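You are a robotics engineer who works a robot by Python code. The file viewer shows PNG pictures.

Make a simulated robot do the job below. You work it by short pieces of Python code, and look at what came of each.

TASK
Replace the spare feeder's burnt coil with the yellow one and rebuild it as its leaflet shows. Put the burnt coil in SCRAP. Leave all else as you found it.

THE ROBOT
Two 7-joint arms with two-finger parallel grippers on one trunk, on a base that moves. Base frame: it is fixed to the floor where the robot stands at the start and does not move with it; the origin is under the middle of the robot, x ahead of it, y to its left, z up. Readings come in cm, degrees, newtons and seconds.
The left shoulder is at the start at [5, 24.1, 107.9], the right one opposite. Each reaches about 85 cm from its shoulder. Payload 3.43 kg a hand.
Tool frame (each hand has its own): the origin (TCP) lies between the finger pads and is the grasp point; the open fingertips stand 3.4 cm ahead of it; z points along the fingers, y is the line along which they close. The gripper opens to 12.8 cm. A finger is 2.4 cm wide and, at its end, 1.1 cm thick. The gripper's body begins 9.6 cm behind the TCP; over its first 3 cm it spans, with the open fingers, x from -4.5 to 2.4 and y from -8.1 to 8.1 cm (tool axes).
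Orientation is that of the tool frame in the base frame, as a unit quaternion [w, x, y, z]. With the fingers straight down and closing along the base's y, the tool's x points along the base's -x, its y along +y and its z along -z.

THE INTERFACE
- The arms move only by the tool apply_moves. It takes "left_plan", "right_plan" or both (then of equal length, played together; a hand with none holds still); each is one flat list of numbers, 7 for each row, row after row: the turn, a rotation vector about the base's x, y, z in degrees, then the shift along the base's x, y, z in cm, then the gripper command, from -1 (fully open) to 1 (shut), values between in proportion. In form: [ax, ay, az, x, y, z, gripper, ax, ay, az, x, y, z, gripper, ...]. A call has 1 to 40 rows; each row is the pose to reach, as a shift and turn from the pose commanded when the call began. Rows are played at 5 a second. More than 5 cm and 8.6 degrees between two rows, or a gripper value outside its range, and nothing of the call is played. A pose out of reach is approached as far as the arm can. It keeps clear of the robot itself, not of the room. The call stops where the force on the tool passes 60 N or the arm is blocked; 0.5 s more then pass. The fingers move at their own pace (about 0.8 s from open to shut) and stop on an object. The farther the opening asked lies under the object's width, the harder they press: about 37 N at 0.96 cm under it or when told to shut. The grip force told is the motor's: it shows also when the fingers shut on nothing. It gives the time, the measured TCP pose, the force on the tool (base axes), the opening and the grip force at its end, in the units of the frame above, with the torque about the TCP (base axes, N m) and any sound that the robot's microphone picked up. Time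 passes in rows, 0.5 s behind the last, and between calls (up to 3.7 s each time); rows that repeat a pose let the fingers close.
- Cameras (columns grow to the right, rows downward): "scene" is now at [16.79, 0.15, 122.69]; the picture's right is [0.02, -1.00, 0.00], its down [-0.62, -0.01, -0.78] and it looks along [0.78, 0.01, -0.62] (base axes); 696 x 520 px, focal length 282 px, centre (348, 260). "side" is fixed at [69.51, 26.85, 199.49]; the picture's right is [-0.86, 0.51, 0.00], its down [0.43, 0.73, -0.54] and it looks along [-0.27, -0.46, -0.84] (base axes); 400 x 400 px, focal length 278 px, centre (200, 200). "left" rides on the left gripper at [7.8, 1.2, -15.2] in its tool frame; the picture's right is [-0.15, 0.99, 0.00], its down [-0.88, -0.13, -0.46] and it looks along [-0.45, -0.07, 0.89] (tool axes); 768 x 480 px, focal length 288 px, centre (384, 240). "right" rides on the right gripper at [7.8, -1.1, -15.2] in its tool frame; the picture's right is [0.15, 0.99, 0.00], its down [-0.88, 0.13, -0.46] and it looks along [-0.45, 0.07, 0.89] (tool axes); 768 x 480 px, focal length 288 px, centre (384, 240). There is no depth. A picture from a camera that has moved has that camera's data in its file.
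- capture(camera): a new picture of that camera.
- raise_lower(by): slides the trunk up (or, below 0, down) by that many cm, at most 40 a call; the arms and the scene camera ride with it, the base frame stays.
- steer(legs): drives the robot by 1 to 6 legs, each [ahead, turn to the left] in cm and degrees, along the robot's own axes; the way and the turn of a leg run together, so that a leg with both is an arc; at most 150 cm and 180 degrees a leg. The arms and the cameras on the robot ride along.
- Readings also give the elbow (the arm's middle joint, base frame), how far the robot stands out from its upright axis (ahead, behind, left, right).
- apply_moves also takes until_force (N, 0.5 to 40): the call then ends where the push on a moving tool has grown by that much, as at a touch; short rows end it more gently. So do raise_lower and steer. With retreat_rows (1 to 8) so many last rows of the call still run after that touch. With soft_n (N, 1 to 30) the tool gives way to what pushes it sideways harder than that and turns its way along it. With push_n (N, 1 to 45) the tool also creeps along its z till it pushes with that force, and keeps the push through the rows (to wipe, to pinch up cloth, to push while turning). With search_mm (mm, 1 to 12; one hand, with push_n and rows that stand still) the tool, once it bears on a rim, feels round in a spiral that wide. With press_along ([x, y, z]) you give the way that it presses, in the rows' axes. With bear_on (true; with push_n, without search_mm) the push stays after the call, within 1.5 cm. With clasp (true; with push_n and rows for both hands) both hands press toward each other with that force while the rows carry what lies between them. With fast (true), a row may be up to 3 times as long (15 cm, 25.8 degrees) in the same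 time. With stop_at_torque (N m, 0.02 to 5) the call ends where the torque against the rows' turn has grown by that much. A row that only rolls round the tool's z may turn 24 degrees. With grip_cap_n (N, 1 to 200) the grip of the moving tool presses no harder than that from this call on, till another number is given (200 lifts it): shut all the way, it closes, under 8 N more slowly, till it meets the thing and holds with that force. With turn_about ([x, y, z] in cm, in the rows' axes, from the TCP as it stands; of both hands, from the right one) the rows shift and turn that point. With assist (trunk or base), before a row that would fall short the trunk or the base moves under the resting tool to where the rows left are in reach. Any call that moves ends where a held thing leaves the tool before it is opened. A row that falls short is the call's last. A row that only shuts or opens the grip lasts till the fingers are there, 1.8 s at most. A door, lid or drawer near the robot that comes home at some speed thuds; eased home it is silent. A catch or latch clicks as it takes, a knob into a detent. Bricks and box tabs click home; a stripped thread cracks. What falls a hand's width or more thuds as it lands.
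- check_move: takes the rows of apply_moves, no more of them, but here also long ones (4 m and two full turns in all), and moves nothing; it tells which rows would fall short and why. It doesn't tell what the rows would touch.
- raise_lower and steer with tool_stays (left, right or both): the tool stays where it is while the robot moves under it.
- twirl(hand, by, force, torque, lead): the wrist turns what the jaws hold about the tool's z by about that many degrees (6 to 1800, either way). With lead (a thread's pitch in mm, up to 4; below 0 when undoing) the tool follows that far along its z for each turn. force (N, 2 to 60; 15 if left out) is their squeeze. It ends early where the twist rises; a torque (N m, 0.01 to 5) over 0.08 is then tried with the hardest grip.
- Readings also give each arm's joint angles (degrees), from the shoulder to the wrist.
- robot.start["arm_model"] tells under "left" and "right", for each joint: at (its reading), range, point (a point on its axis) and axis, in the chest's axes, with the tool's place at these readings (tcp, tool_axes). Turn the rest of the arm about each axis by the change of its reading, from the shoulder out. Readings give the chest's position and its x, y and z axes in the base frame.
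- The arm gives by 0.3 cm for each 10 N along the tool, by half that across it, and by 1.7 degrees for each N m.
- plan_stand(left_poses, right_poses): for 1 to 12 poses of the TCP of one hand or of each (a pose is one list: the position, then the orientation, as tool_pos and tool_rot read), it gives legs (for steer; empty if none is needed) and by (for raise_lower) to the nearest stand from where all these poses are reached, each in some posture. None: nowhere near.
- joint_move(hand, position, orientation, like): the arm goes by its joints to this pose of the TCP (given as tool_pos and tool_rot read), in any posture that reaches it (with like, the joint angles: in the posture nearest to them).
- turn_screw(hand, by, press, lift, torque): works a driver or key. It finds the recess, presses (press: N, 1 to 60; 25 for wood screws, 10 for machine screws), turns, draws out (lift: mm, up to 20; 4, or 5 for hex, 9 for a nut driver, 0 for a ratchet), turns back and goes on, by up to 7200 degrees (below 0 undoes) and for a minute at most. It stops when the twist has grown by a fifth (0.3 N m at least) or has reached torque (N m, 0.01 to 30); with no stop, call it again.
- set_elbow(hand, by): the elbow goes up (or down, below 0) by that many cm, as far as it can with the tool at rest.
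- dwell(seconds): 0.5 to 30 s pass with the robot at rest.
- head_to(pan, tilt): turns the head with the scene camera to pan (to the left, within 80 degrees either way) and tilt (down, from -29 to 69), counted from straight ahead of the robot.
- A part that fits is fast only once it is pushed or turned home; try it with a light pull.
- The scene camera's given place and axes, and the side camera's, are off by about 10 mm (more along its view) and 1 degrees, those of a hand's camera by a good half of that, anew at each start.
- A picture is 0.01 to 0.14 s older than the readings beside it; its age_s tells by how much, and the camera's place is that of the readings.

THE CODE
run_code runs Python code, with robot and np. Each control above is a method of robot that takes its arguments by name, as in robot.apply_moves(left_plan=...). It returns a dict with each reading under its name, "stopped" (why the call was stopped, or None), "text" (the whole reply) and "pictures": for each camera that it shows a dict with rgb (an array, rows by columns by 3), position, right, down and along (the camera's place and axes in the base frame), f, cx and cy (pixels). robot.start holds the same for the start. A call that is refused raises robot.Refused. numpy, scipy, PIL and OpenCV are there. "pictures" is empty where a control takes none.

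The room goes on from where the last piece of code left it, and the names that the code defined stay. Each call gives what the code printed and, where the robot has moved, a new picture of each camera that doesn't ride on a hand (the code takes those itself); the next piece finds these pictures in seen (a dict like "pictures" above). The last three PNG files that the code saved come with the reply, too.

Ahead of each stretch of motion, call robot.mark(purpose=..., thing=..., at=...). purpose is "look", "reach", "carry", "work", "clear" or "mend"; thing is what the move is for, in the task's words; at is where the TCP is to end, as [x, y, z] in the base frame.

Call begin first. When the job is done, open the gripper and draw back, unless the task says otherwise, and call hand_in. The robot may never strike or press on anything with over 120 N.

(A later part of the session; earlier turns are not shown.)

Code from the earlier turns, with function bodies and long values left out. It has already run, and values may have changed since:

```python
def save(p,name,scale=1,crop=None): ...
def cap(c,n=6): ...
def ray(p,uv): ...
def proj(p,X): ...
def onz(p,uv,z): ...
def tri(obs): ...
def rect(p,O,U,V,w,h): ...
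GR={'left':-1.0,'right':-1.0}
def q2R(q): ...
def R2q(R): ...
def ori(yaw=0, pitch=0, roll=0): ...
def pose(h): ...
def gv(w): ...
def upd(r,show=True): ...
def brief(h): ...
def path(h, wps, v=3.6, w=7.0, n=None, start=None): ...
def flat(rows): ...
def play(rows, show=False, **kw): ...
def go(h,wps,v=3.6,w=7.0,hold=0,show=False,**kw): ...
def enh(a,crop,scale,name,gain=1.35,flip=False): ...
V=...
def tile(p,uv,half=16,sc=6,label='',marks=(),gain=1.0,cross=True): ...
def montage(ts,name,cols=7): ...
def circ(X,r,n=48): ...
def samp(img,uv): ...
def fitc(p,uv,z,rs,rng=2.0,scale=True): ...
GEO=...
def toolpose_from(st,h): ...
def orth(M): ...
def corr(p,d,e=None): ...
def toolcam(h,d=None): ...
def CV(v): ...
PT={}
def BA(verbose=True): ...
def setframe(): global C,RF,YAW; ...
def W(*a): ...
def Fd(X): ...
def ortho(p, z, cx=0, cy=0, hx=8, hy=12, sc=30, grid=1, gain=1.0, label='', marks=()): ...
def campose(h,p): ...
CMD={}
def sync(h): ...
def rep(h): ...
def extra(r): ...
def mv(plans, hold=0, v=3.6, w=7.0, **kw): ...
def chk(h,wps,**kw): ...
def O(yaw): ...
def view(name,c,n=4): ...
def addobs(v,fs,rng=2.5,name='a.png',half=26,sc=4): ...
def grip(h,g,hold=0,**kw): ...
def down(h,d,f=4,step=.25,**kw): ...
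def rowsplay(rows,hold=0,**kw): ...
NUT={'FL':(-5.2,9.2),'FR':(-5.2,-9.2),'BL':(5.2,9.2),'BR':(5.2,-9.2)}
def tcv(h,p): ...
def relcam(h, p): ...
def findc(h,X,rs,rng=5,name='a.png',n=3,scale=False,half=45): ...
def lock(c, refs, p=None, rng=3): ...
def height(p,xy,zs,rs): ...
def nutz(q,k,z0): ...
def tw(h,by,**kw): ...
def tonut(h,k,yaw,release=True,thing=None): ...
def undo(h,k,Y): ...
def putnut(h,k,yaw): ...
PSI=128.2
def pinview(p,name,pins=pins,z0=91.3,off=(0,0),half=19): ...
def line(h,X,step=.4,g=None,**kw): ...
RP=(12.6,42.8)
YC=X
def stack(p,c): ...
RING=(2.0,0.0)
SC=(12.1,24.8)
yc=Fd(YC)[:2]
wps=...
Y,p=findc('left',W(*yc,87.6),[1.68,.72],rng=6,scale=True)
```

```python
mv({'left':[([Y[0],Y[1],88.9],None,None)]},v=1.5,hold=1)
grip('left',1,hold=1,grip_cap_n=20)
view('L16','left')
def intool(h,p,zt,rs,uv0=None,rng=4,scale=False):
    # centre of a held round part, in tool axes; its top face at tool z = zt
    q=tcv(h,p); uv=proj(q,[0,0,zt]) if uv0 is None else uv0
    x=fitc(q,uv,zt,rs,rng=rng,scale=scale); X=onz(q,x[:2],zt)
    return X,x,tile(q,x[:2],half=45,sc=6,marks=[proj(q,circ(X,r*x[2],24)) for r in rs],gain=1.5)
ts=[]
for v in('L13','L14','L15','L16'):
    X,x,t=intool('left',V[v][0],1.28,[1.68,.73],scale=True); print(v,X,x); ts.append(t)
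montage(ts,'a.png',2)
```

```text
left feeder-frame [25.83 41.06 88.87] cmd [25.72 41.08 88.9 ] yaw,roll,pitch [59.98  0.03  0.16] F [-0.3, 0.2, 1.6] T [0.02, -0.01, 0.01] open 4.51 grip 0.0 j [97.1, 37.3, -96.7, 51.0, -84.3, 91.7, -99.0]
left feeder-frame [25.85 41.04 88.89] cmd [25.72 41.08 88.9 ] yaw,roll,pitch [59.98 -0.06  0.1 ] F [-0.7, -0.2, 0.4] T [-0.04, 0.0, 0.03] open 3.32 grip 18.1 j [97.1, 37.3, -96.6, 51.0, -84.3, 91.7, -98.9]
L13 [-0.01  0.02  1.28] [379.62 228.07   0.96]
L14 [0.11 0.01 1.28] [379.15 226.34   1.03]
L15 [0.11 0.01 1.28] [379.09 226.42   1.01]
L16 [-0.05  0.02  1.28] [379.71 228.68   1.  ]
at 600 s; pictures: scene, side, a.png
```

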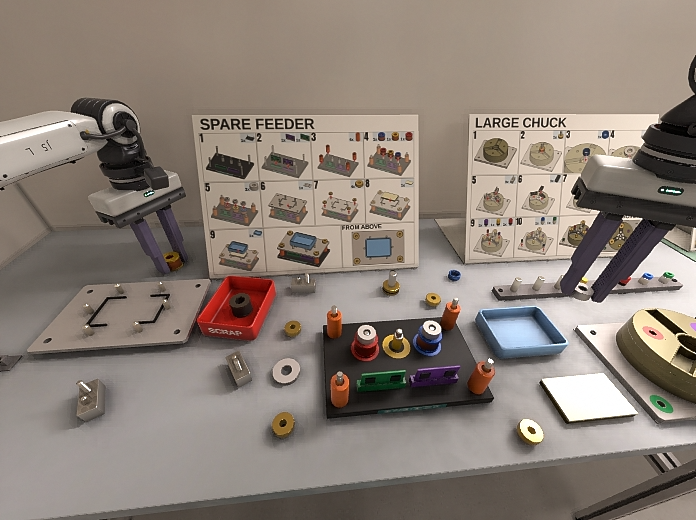

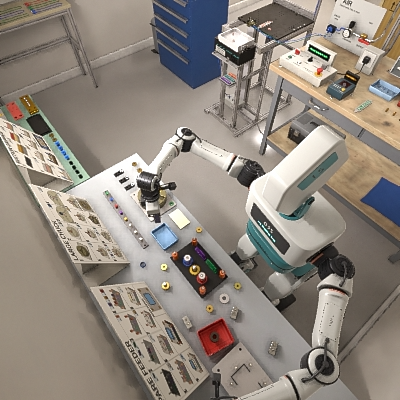

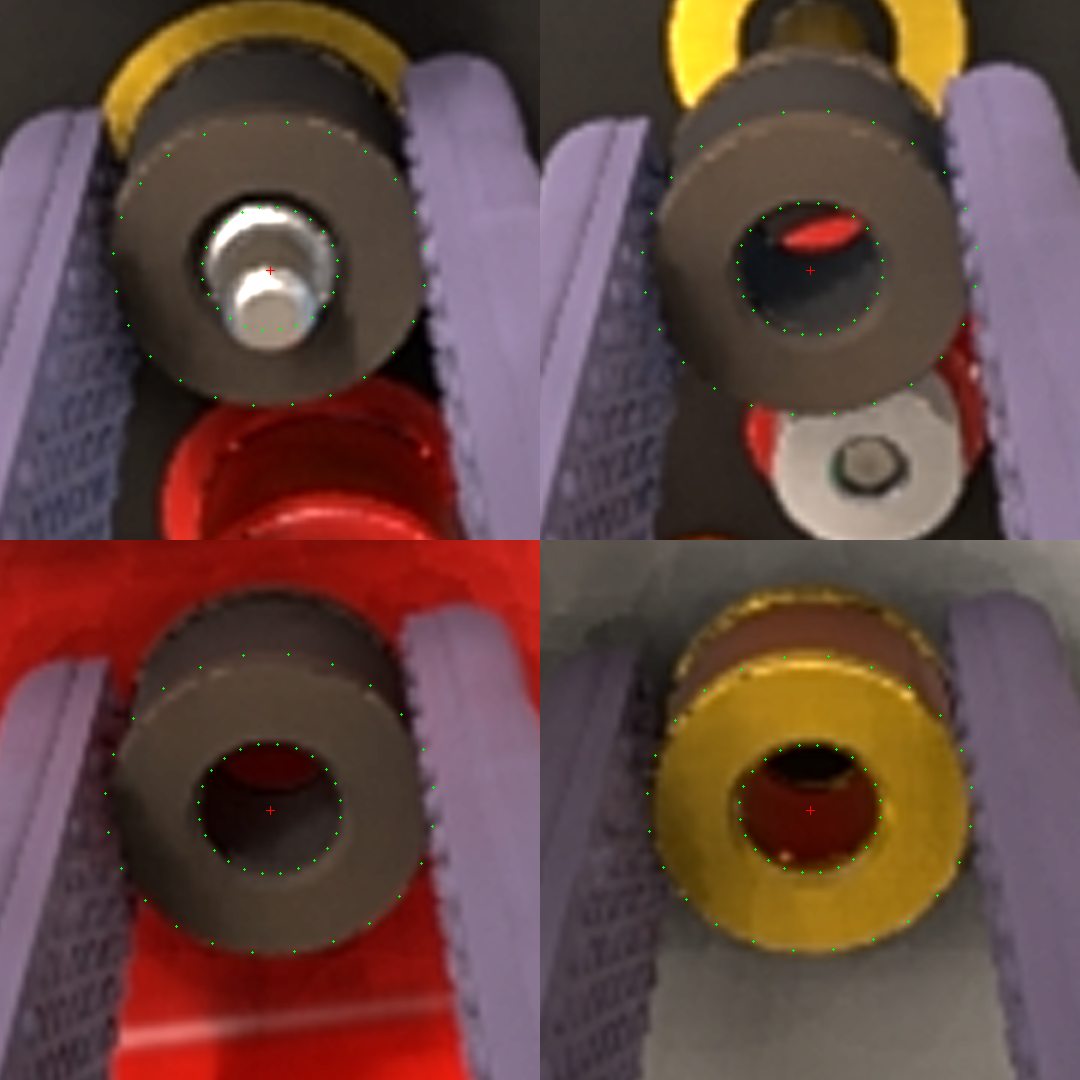

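```python
robot.mark(purpose='carry',thing="yellow coil",at=list(W(*RING,90.2)))
p0=CMD['left'][0]
mv({'left':[(p0+[0,0,3],None,None),(W(22,40,95.5),None,None),(W(13,31,98),O(68),None),(W(3.5,7,98),None,None),(W(*RING,96.8),O(90),None),(W(*RING,95.2),None,None)]},hold=3)
view('L17','left'); p=relcam('left',V['L17'][0]); save(p,'l.png',4,(284,60,484,330))
def offs(p,fs,name='a.png',rng=4):
    ts=[];o=[]
    for f in fs:
        x=fitc(p,proj(p,PT[f]),PT[f][2],GEO[f][1],rng=rng,scale=False); X=onz(p,x[:2],PT[f][2]); o.append(Fd(X)-Fd(PT[f])); print(f,o[-1][:2])
        ts.append(tile(p,x[:2],half=30,sc=5,label=f,marks=[proj(p,circ(X,r,20)) for r in GEO[f][1]]))
    montage(ts,name,4); return np.array(o)
print('old');o0=offs(relcam.__call__('left',V['L17'][0]),['gB','gR','sFR','sBR'])
X,x,t=intool('left',V['L17'][0],1.28,[1.68,.75]); print('in tool',X)
```

```text
left feeder-frame [ 1.99  0.02 95.08] cmd [ 2.   0.  95.2] yaw,roll,pitch [90.11 -0.1   0.24] F [0.5, -0.1, -1.2] T [-0.03, -0.01, -0.02] open 3.32 grip 17.5 j [108.7, -1.4, -94.2, 77.9, -70.9, 89.8, -3.9]
old
gB [-0.03  0.03]
gR [-0.02 -0.  ]
sFR [-0.09  0.03]
sBR [0.   0.06]
in tool [-0.02  0.02  1.28]
at 604 s; pictures: scene, side, l.png, a.png
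```

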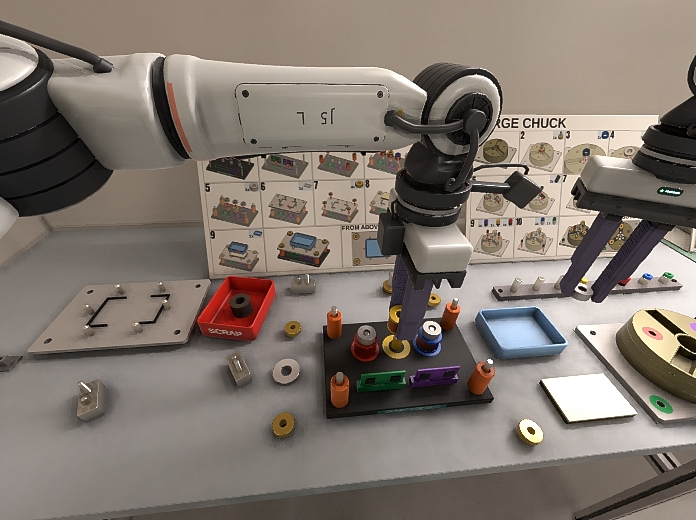

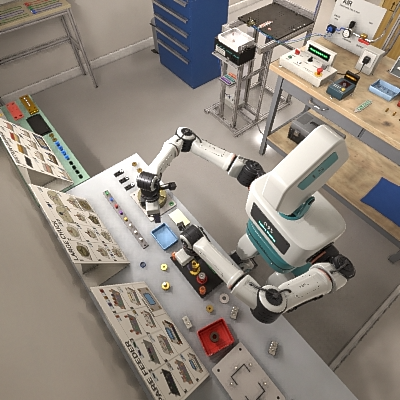

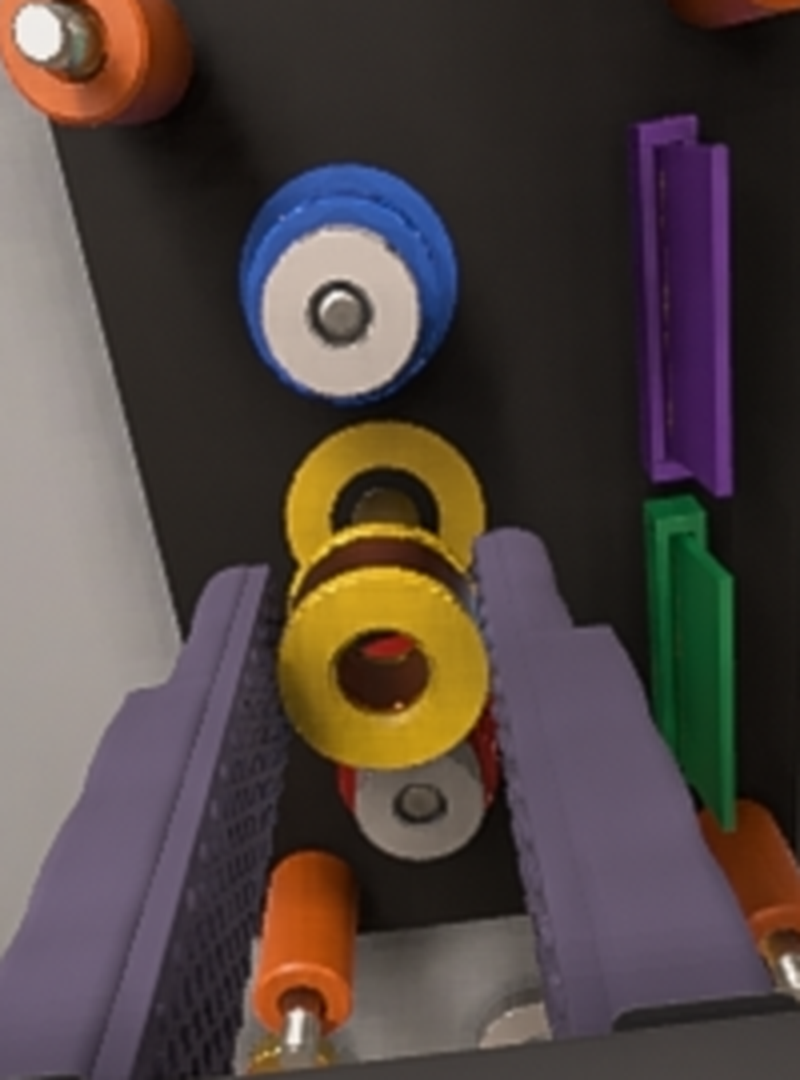

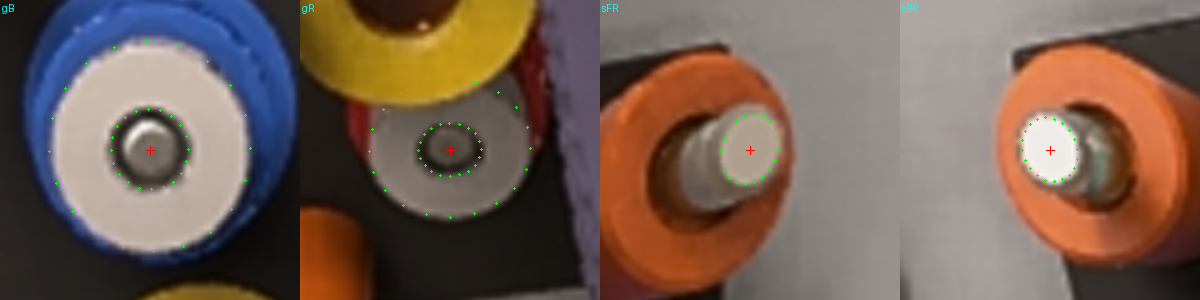

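```python
r=line('left',W(1.98,0.0,89.7),step=.3,until_force=7)
view('L18','left'); view('R16','right')
montage([tile(V['L13'][0],(384,215),half=70,sc=5,cross=False),tile(V['L18'][0],(384,215),half=70,sc=5,cross=False)],'a.png',2)
save(V['R16'][0],'r.png',5,(560,0,768,150))
```

```text
left feeder-frame [ 1.97 -0.11 90.27] cmd [ 1.98 -0.   90.37] yaw,roll,pitch [90.11 -0.18  0.31] F [-0.2, -0.5, 0.2] T [-0.02, -0.04, 0.03] open 3.3 grip 17.9 j [104.5, -1.5, -97.4, 80.2, -74.5, 85.3, -2.4]
  > stopped in row 19 (left hand): the force on the tool changed by as much as was asked; the commanded pose now lies on the row's line, as far along as the tool got
at 609 s; pictures: scene, side, a.png, r.png
```

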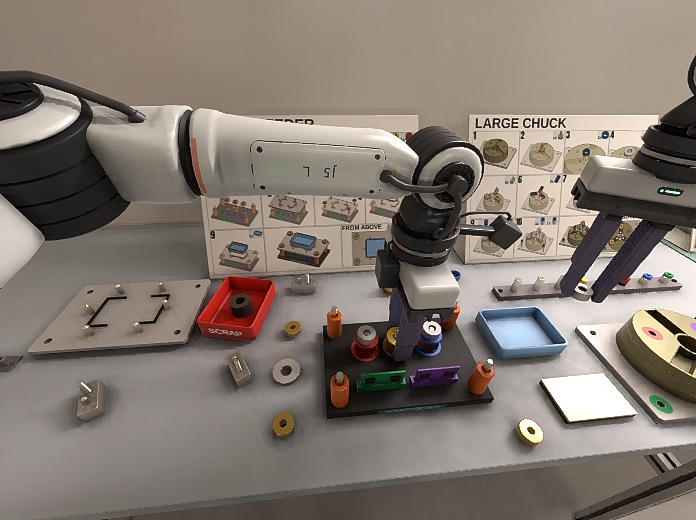

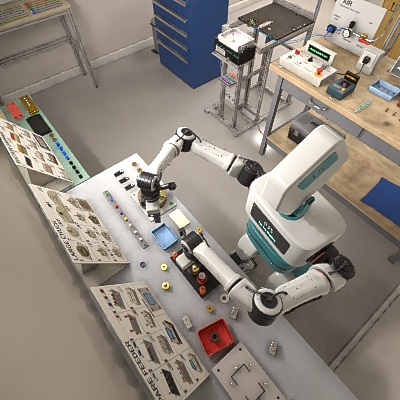

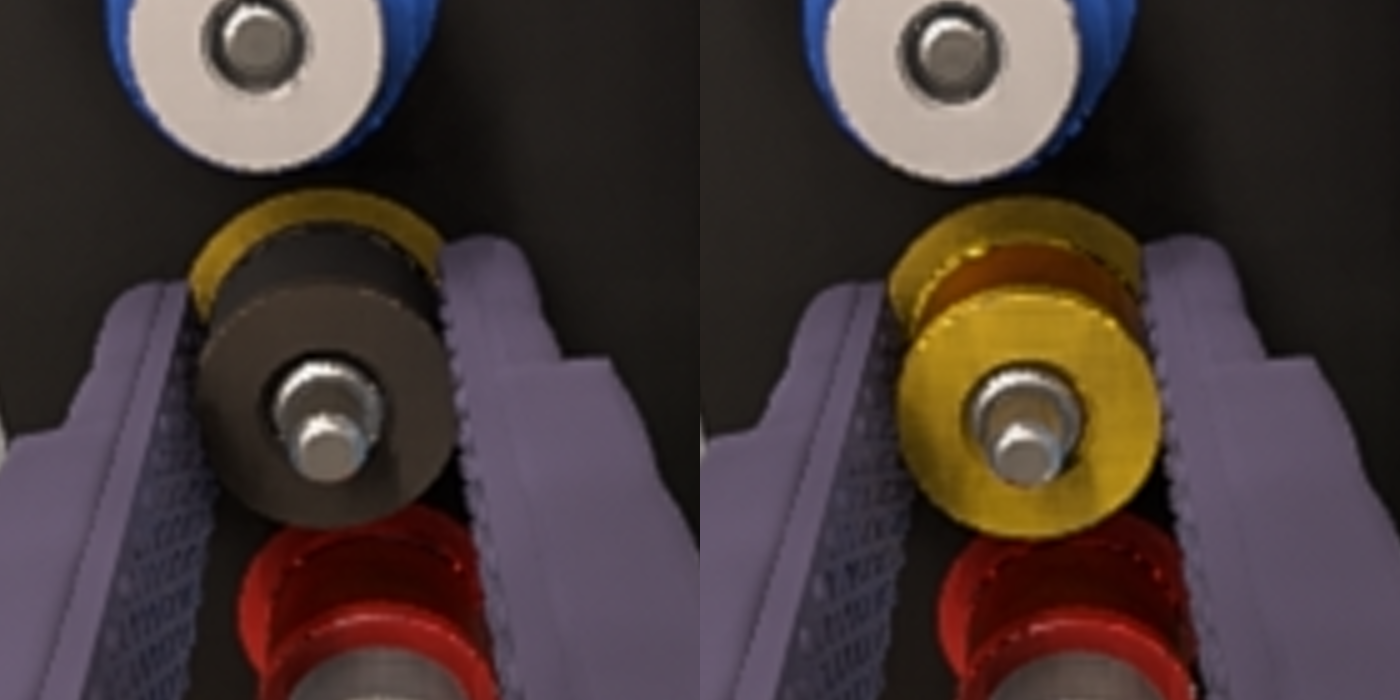

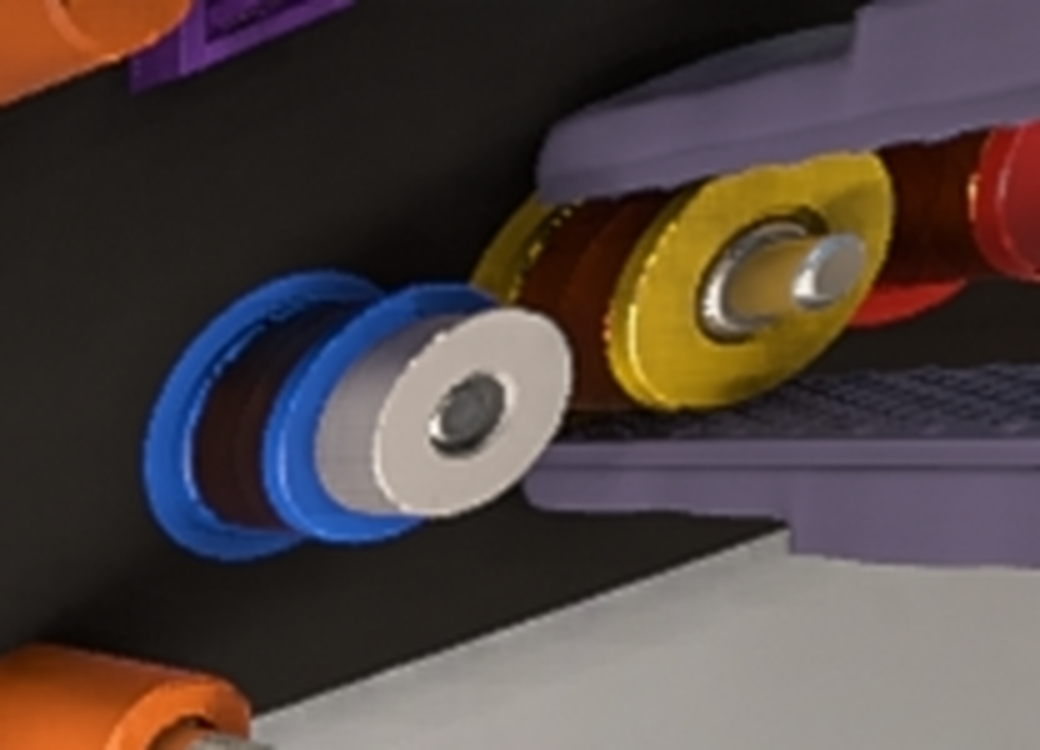

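```python
robot.mark(purpose='clear',thing="yellow coil",at=list(W(*RP,93)))
grip('left',gv(4.5),hold=1)
p0=CMD['left'][0]
rl=path('left',[(p0+[0,0,5.5],None,None),(W(3,6,98),None,gv(6)),(W(10.5,36,97),O(120),-1),(W(*RP,93.2),O(PSI),None)],start=CMD['left'])
rr=path('right',[(W(2,-5,98.5),O(-85),None),(W(*RING,96.8),O(-90),None),(W(*RING,94.7),None,None)],start=CMD['right'])
rr=[[0,0,0,0,0,0,GR['right']]]*5+rr
print(len(rl),len(rr))
robot.mark(purpose='carry',thing="grey ring for the yellow coil",at=list(W(*RING,92.7)))
rowsplay({'left':rl,'right':rr},hold=3)
view('R17','right'); p=relcam('right',V['R17'][0]); save(p,'r.png',4,(284,60,504,330))
o=offs(p,['gB','gR','sFL','sBL'])
for v in('R12','R13','R14','R17'):
    X,x,t=intool('right',V[v][0],2.62,[1.305,.52]); print(v,'in tool',X)
t.save('b.png')
```

```text
left feeder-frame [ 2.   -0.12 90.33] cmd [ 1.98 -0.   90.37] yaw,roll,pitch [90.11 -0.18  0.31] F [-0.2, -0.1, -1.3] T [0.0, 0.01, 0.03] open 4.54 grip 0.0 j [104.5, -1.2, -97.4, 80.4, -74.5, 85.3, -2.4]
17 17
left feeder-frame [12.69 42.7  93.02] cmd [12.6 42.8 93.2] yaw,roll,pitch [128.36   0.19   0.17] F [0.4, -0.1, -0.4] T [-0.02, -0.01, 0.01] open 12.8 grip 0.0 j [109.6, 61.2, -101.7, 93.5, -80.2, 95.2, -12.3]
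right feeder-frame [ 2.07 -0.15 94.61] cmd [ 2.   0.  94.7] yaw,roll,pitch [-89.64  -0.24  -0.1 ] F [-0.7, -1.8, -0.5] T [0.01, 0.0, -0.01] open 2.42 grip 13.7 j [112.4, 25.5, -99.3, 100.5, -69.8, 87.1, -25.2]
gB [-0.08  0.13]
gR [-0.03  0.13]
sFL [-0.04  0.2 ]
sBL [-0.25 -0.1 ]
R12 in tool [0.01 0.05 2.62]
R13 in tool [0.02 0.05 2.62]
R14 in tool [0.01 0.06 2.62]
R17 in tool [-0.01  0.05  2.62]
at 614 s; pictures: scene, side, r.png, a.png, b.png
```

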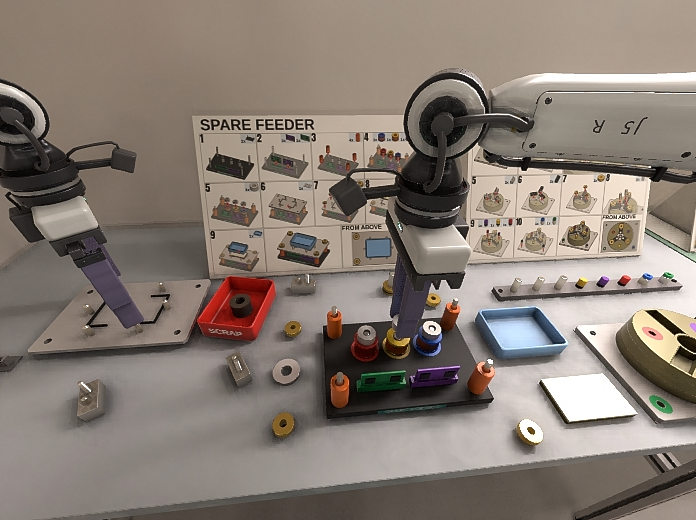

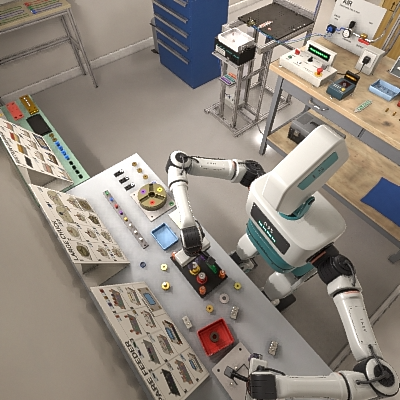

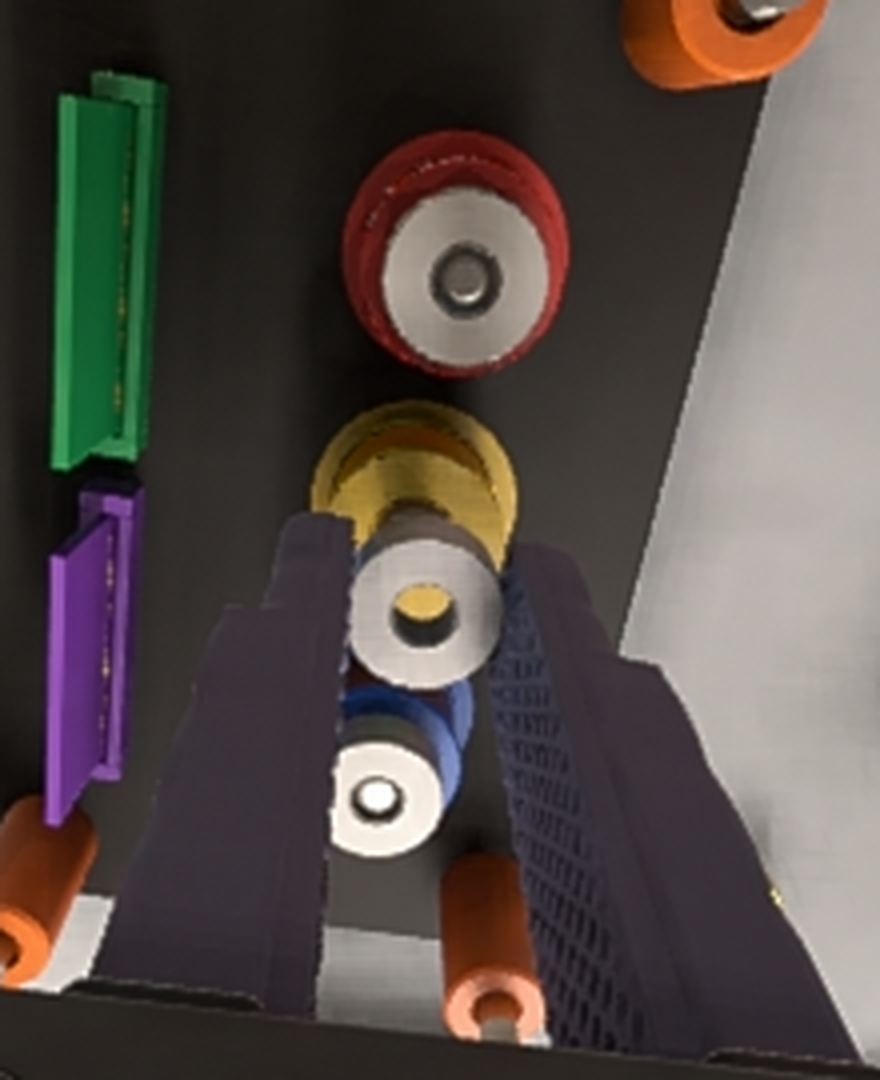

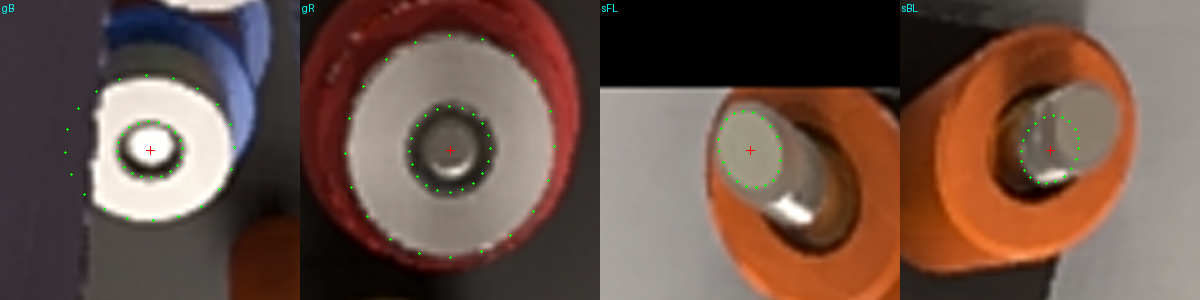

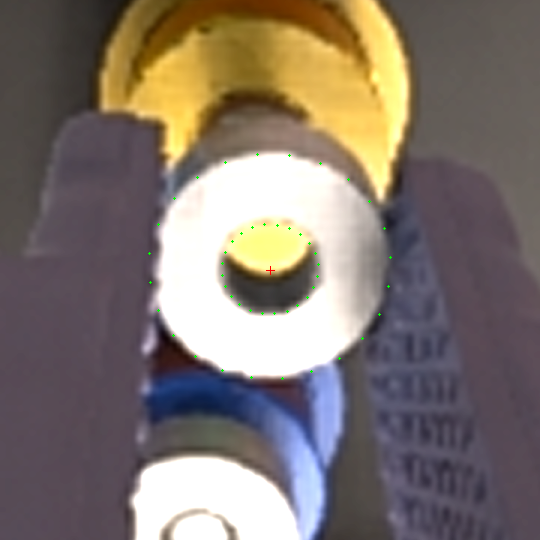

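```python
robot.mark(purpose='work',thing="grey ring for the yellow coil",at=list(W(1.89,.11,92.7)))
mv({'right':[(W(1.89,.11,94.3),None,None)]},hold=1,grip_cap_n=30)
r=down('right',2.2,f=6,step=.2)
view('R18','right')
montage([tile(V['R12'][0],(390,205),half=70,sc=5,cross=False),tile(V['R18'][0],(390,205),half=70,sc=5,cross=False)],'a.png',2)
```

```text
right feeder-frame [ 2.02 -0.14 94.22] cmd [ 1.89  0.11 94.3 ] yaw,roll,pitch [-89.73  -0.24  -0.1 ] F [-0.1, -0.8, -0.2] T [0.01, -0.01, 0.02] open 2.35 grip 28.6 j [112.0, 25.6, -99.6, 100.9, -70.3, 86.6, -24.9]
right feeder-frame [ 2.06 -0.06 92.69] cmd [ 1.89  0.11 92.76] yaw,roll,pitch [-89.57  -0.09   0.08] F [0.1, 0.6, 1.4] T [-0.01, -0.02, -0.04] open 2.35 grip 28.7 j [110.6, 25.6, -100.4, 101.9, -72.0, 85.2, -24.1]
  > heard: snap
  > stopped in row 10 (right hand): the force on the tool changed by as much as was asked; the commanded pose now lies on the row's line, as far along as the tool got
at 617 s; pictures: scene, side, a.png
```

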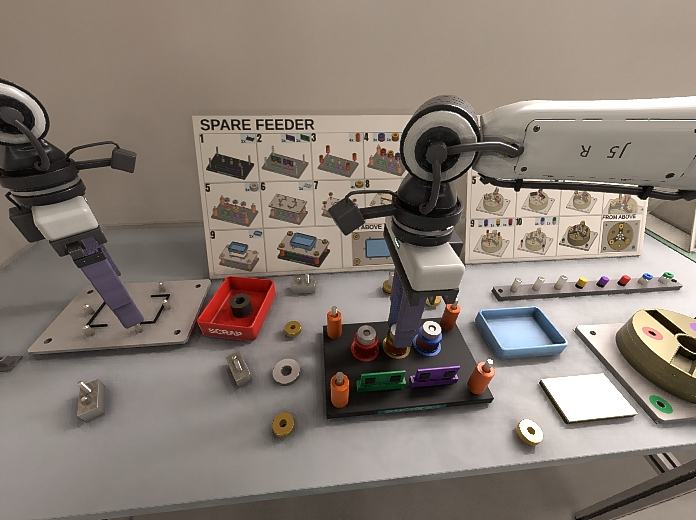

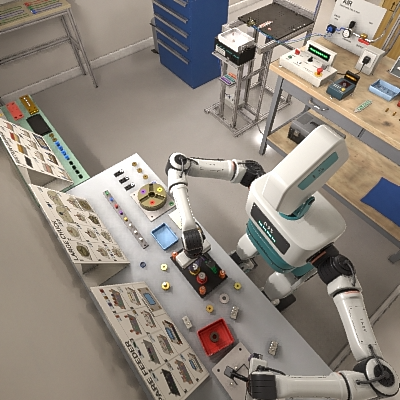

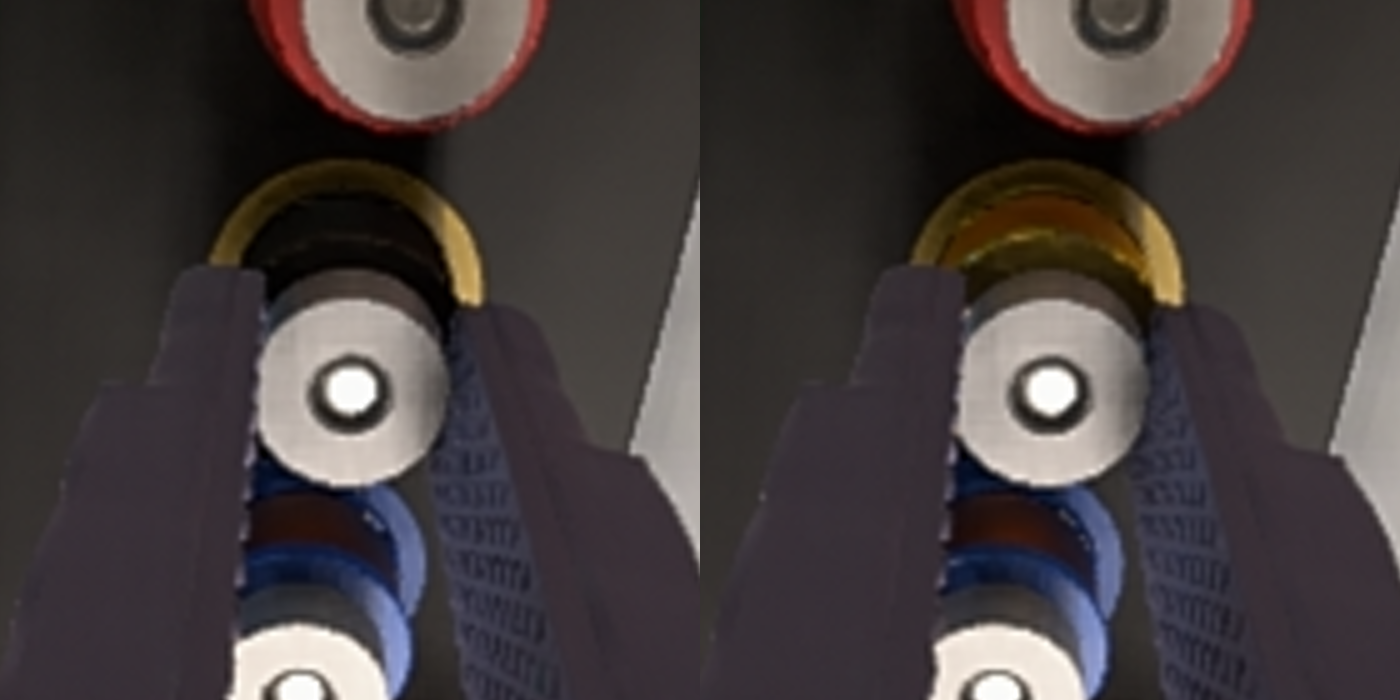

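```python
robot.mark(purpose='clear',thing="grey ring for the yellow coil",at=list(W(0,-22.5,99)))
grip('right',gv(3.6),hold=1)
p0=CMD['right'][0]
mv({'right':[(p0+[0,0,3],None,None),(W(2,-3,98),None,None),(W(0,-22.5,99),O(-10),gv(3.8))]},hold=1)
view('S9','scene'); save(V['S9'][0],'s.png',6,(300,270,530,430))
view('R19','right'); save(V['R19'][0],'r.png',4,(450,10,768,300))
view('L19','left'); p=relcam('left',V['L19'][0])
pinview(p,'a.png',z0=86.55,off=RP)
```

```text
right feeder-frame [ 2.06 -0.07 92.69] cmd [ 1.89  0.11 92.76] yaw,roll,pitch [-89.57  -0.09   0.08] F [0.2, 1.2, -0.1] T [0.0, -0.01, 0.01] open 3.59 grip 0.1 j [110.6, 25.5, -100.4, 101.9, -72.0, 85.2, -24.1]
right feeder-frame [  0.16 -22.7   99.03] cmd [ -0.  -22.5  99. ] yaw,roll,pitch [-9.89 -0.34  0.12] F [0.0, -0.4, 0.6] T [-0.01, -0.02, 0.0] open 3.8 grip 0.0 j [112.3, 58.4, -92.3, 102.5, -75.1, 103.8, -132.2]
at 622 s; pictures: scene, side, s.png, r.png, a.png
```

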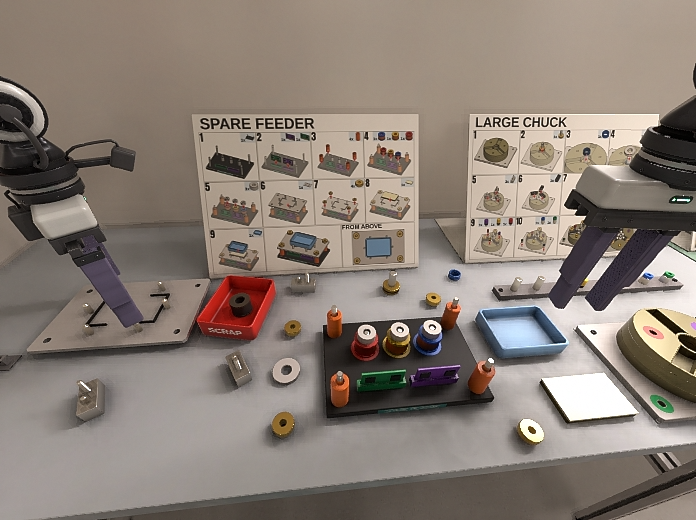

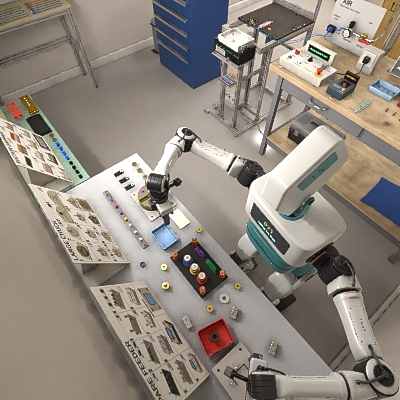

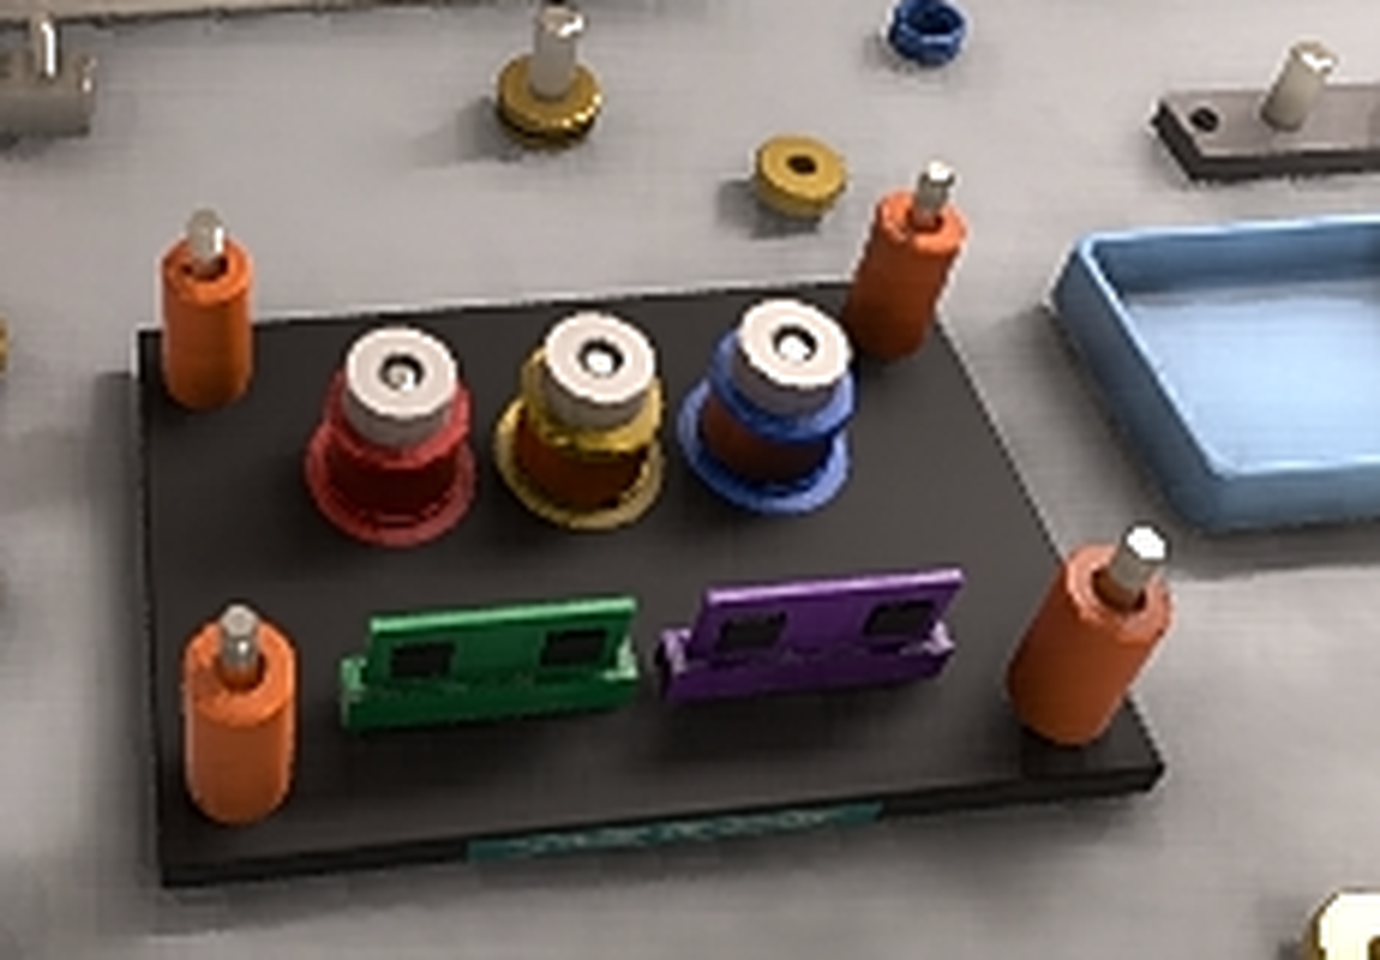

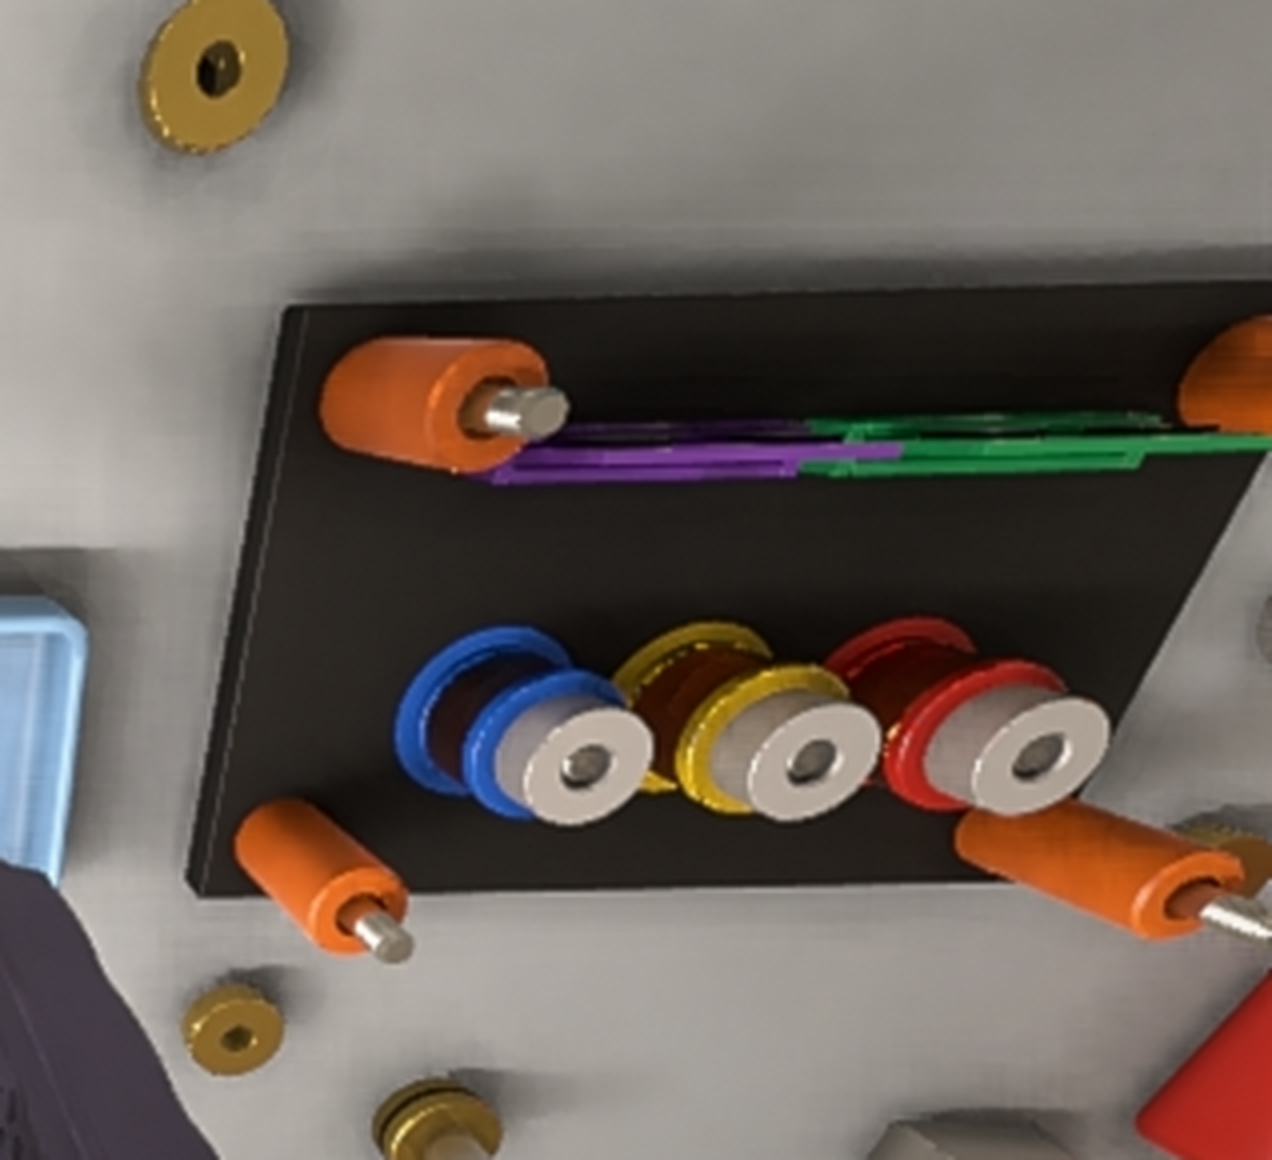

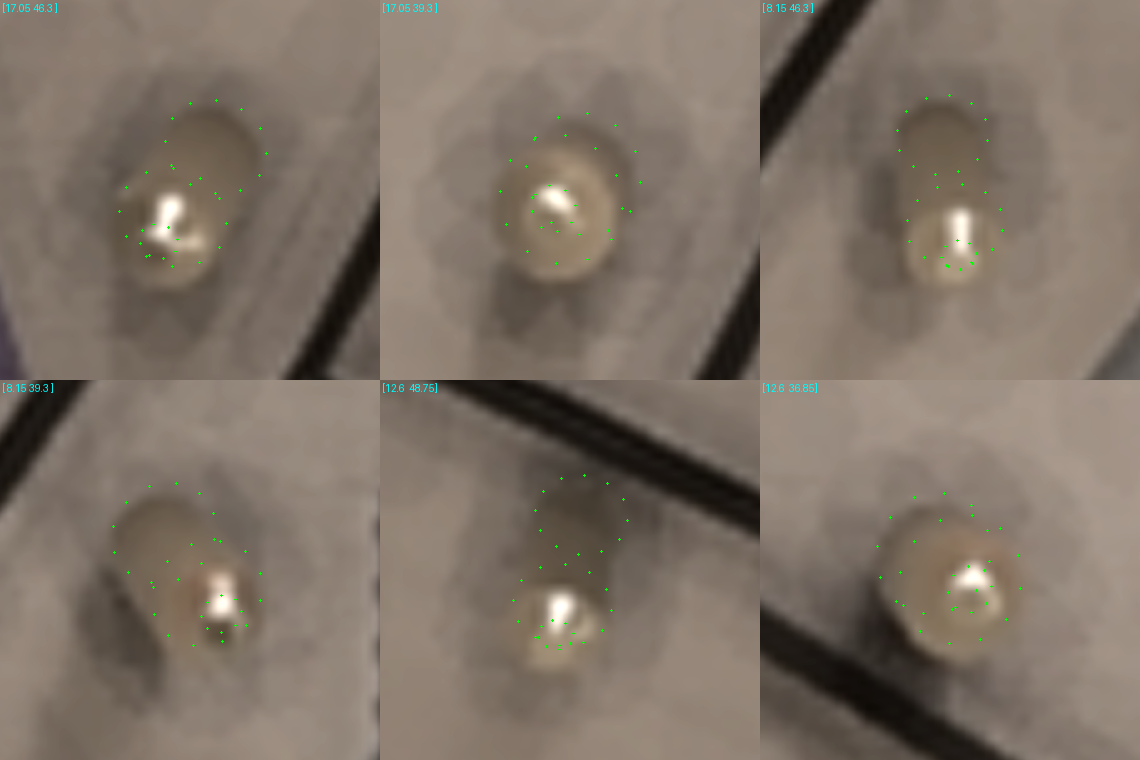

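```python
robot.mark(purpose='reach',thing="spare feeder's top plate",at=list(W(*RP,90.25)))
r=line('left',W(RP[0]-.07,RP[1]+.09,90.3),until_force=4)
if not r['stopped']: grip('left',1,hold=2,grip_cap_n=200)
view('L20','left')
def holes(v,zt=3.65):
    q=tcv('left',V[v][0]); out=[];ts=[]
    for uv in ((379.5,26),(526.5,130)):
        x=fitc(q,uv,zt,[.5],rng=4); X=onz(q,x[:2],zt); out.append(X); ts.append(tile(q,x[:2],half=18,sc=8,marks=[proj(q,circ(X,.5*x[2],16))],label=f'{v} {x[2]:.2f}'))
    out=np.array(out); d=out[0]-out[1]; print(v,out[:,:2].ravel(),'len',round(np.linalg.norm(d),3),'ang',round(np.degrees(np.arctan2(d[1],d[0])),2)); return out,ts
ts=[]
for v in('L10','L11','L20'): ts+=holes(v)[1]
montage(ts,'a.png',2)
```

```text
left feeder-frame [12.56 42.88 90.13] cmd [12.53 42.89 90.3 ] yaw,roll,pitch [128.25   0.19   0.17] F [-0.5, -1.0, 0.0] T [0.01, -0.02, 0.01] open 12.8 grip 0.1 j [106.7, 62.0, -102.5, 94.9, -81.9, 92.0, -12.0]
left feeder-frame [12.56 42.88 90.12] cmd [12.53 42.89 90.3 ] yaw,roll,pitch [128.1    0.19   0.17] F [-0.8, -0.3, 0.5] T [0.13, -0.26, -0.03] open 12.11 grip 36.9 j [106.7, 62.0, -102.5, 94.9, -81.9, 92.0, -12.1]
L10 [10.42  1.61  4.05  9.66] len 10.262 ang -51.64
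L11 [10.41  1.61  4.05  9.67] len 10.27 ang -51.69
L20 [10.47  1.61  4.06  9.71] len 10.329 ang -51.66
at 625 s; pictures: scene, side, a.png
```

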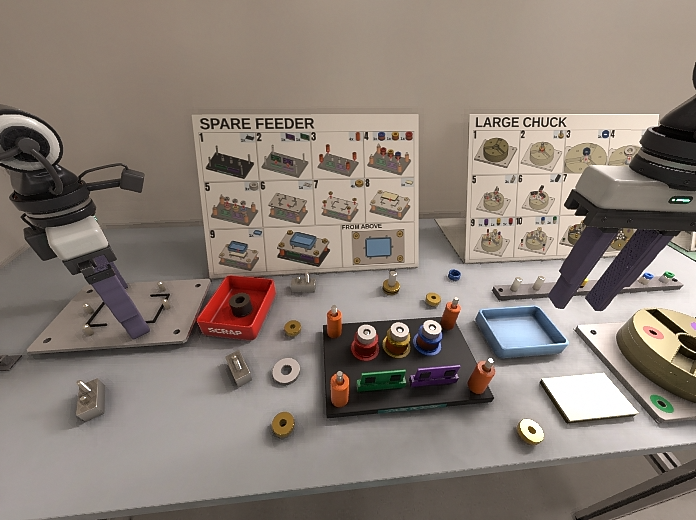

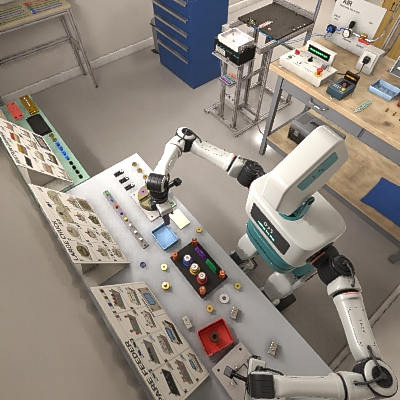

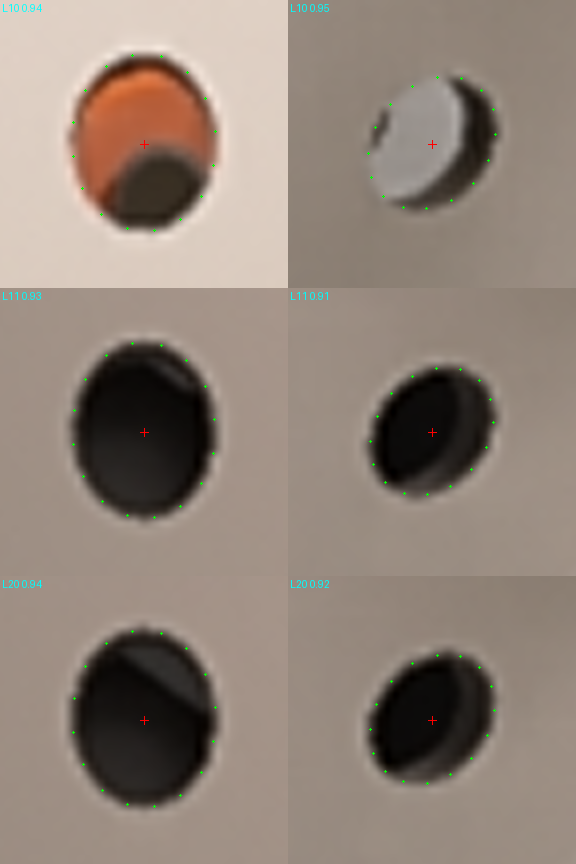

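```python
robot.mark(purpose='carry',thing="spare feeder's top plate",at=list(W(0,0,94.9)))
p0=CMD['left'][0]
mv({'left':[(p0+[0,0,4],None,None),(W(11,38,98),None,None),(W(2,8,99),None,None),(W(.03,.05,98.2),None,None),(W(.03,.05,96.8),None,None)]},v=3,hold=3)
view('L21','left');view('S10','scene');view('R20','right')
hs,ts=holes('L21')
p=relcam('left',V['L21'][0])
ts=[]
for k in('BR','FR'):
    ts.append(tile(p,proj(p,W(*NUT[k],92.8)),half=20,sc=12,cross=False,marks=[proj(p,circ(W(*NUT[k],92.3),.29,16))],label=k))
q=lock('scene',['W','CG','CR','CB'],V['S10'][0])
for k in('FL','FR'):
    ts.append(tile(q,proj(q,W(*NUT[k],92.8)),half=20,sc=12,cross=False,marks=[proj(q,circ(W(*NUT[k],92.3),.29,16))],label=k))
q2=lock('right',['CG','CR','CB','SB'],V['R20'][0])
for k in('BR','FR'):
    ts.append(tile(q2,proj(q2,W(*NUT[k],92.8)),half=20,sc=12,cross=False,marks=[proj(q2,circ(W(*NUT[k],92.3),.29,16))],label=k))
montage(ts,'a.png',3)
```

```text
left feeder-frame [-0.02 -0.15 96.64] cmd [ 0.03  0.05 96.8 ] yaw,roll,pitch [128.25   0.19   0.17] F [0.2, 0.4, -4.8] T [-0.04, 0.07, 0.02] open 12.11 grip 36.7 j [111.9, -1.3, -94.2, 80.4, -67.3, 89.4, 36.6]
L21 [10.46  1.6   4.07  9.7 ] len 10.322 ang -51.7
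lock [ 0.   -0.01 -0.01 -0.    0.    0.  ] [ 0.   0.   0.   0.1 -0.1  0.   0.  -0.2]
lock [-0.04 -0.02  0.04 -0.05  0.05  0.02] [-0.  -0.  -0.1  0.   0.  -0.1  0.1  0. ]
at 630 s; pictures: scene, side, a.png
```

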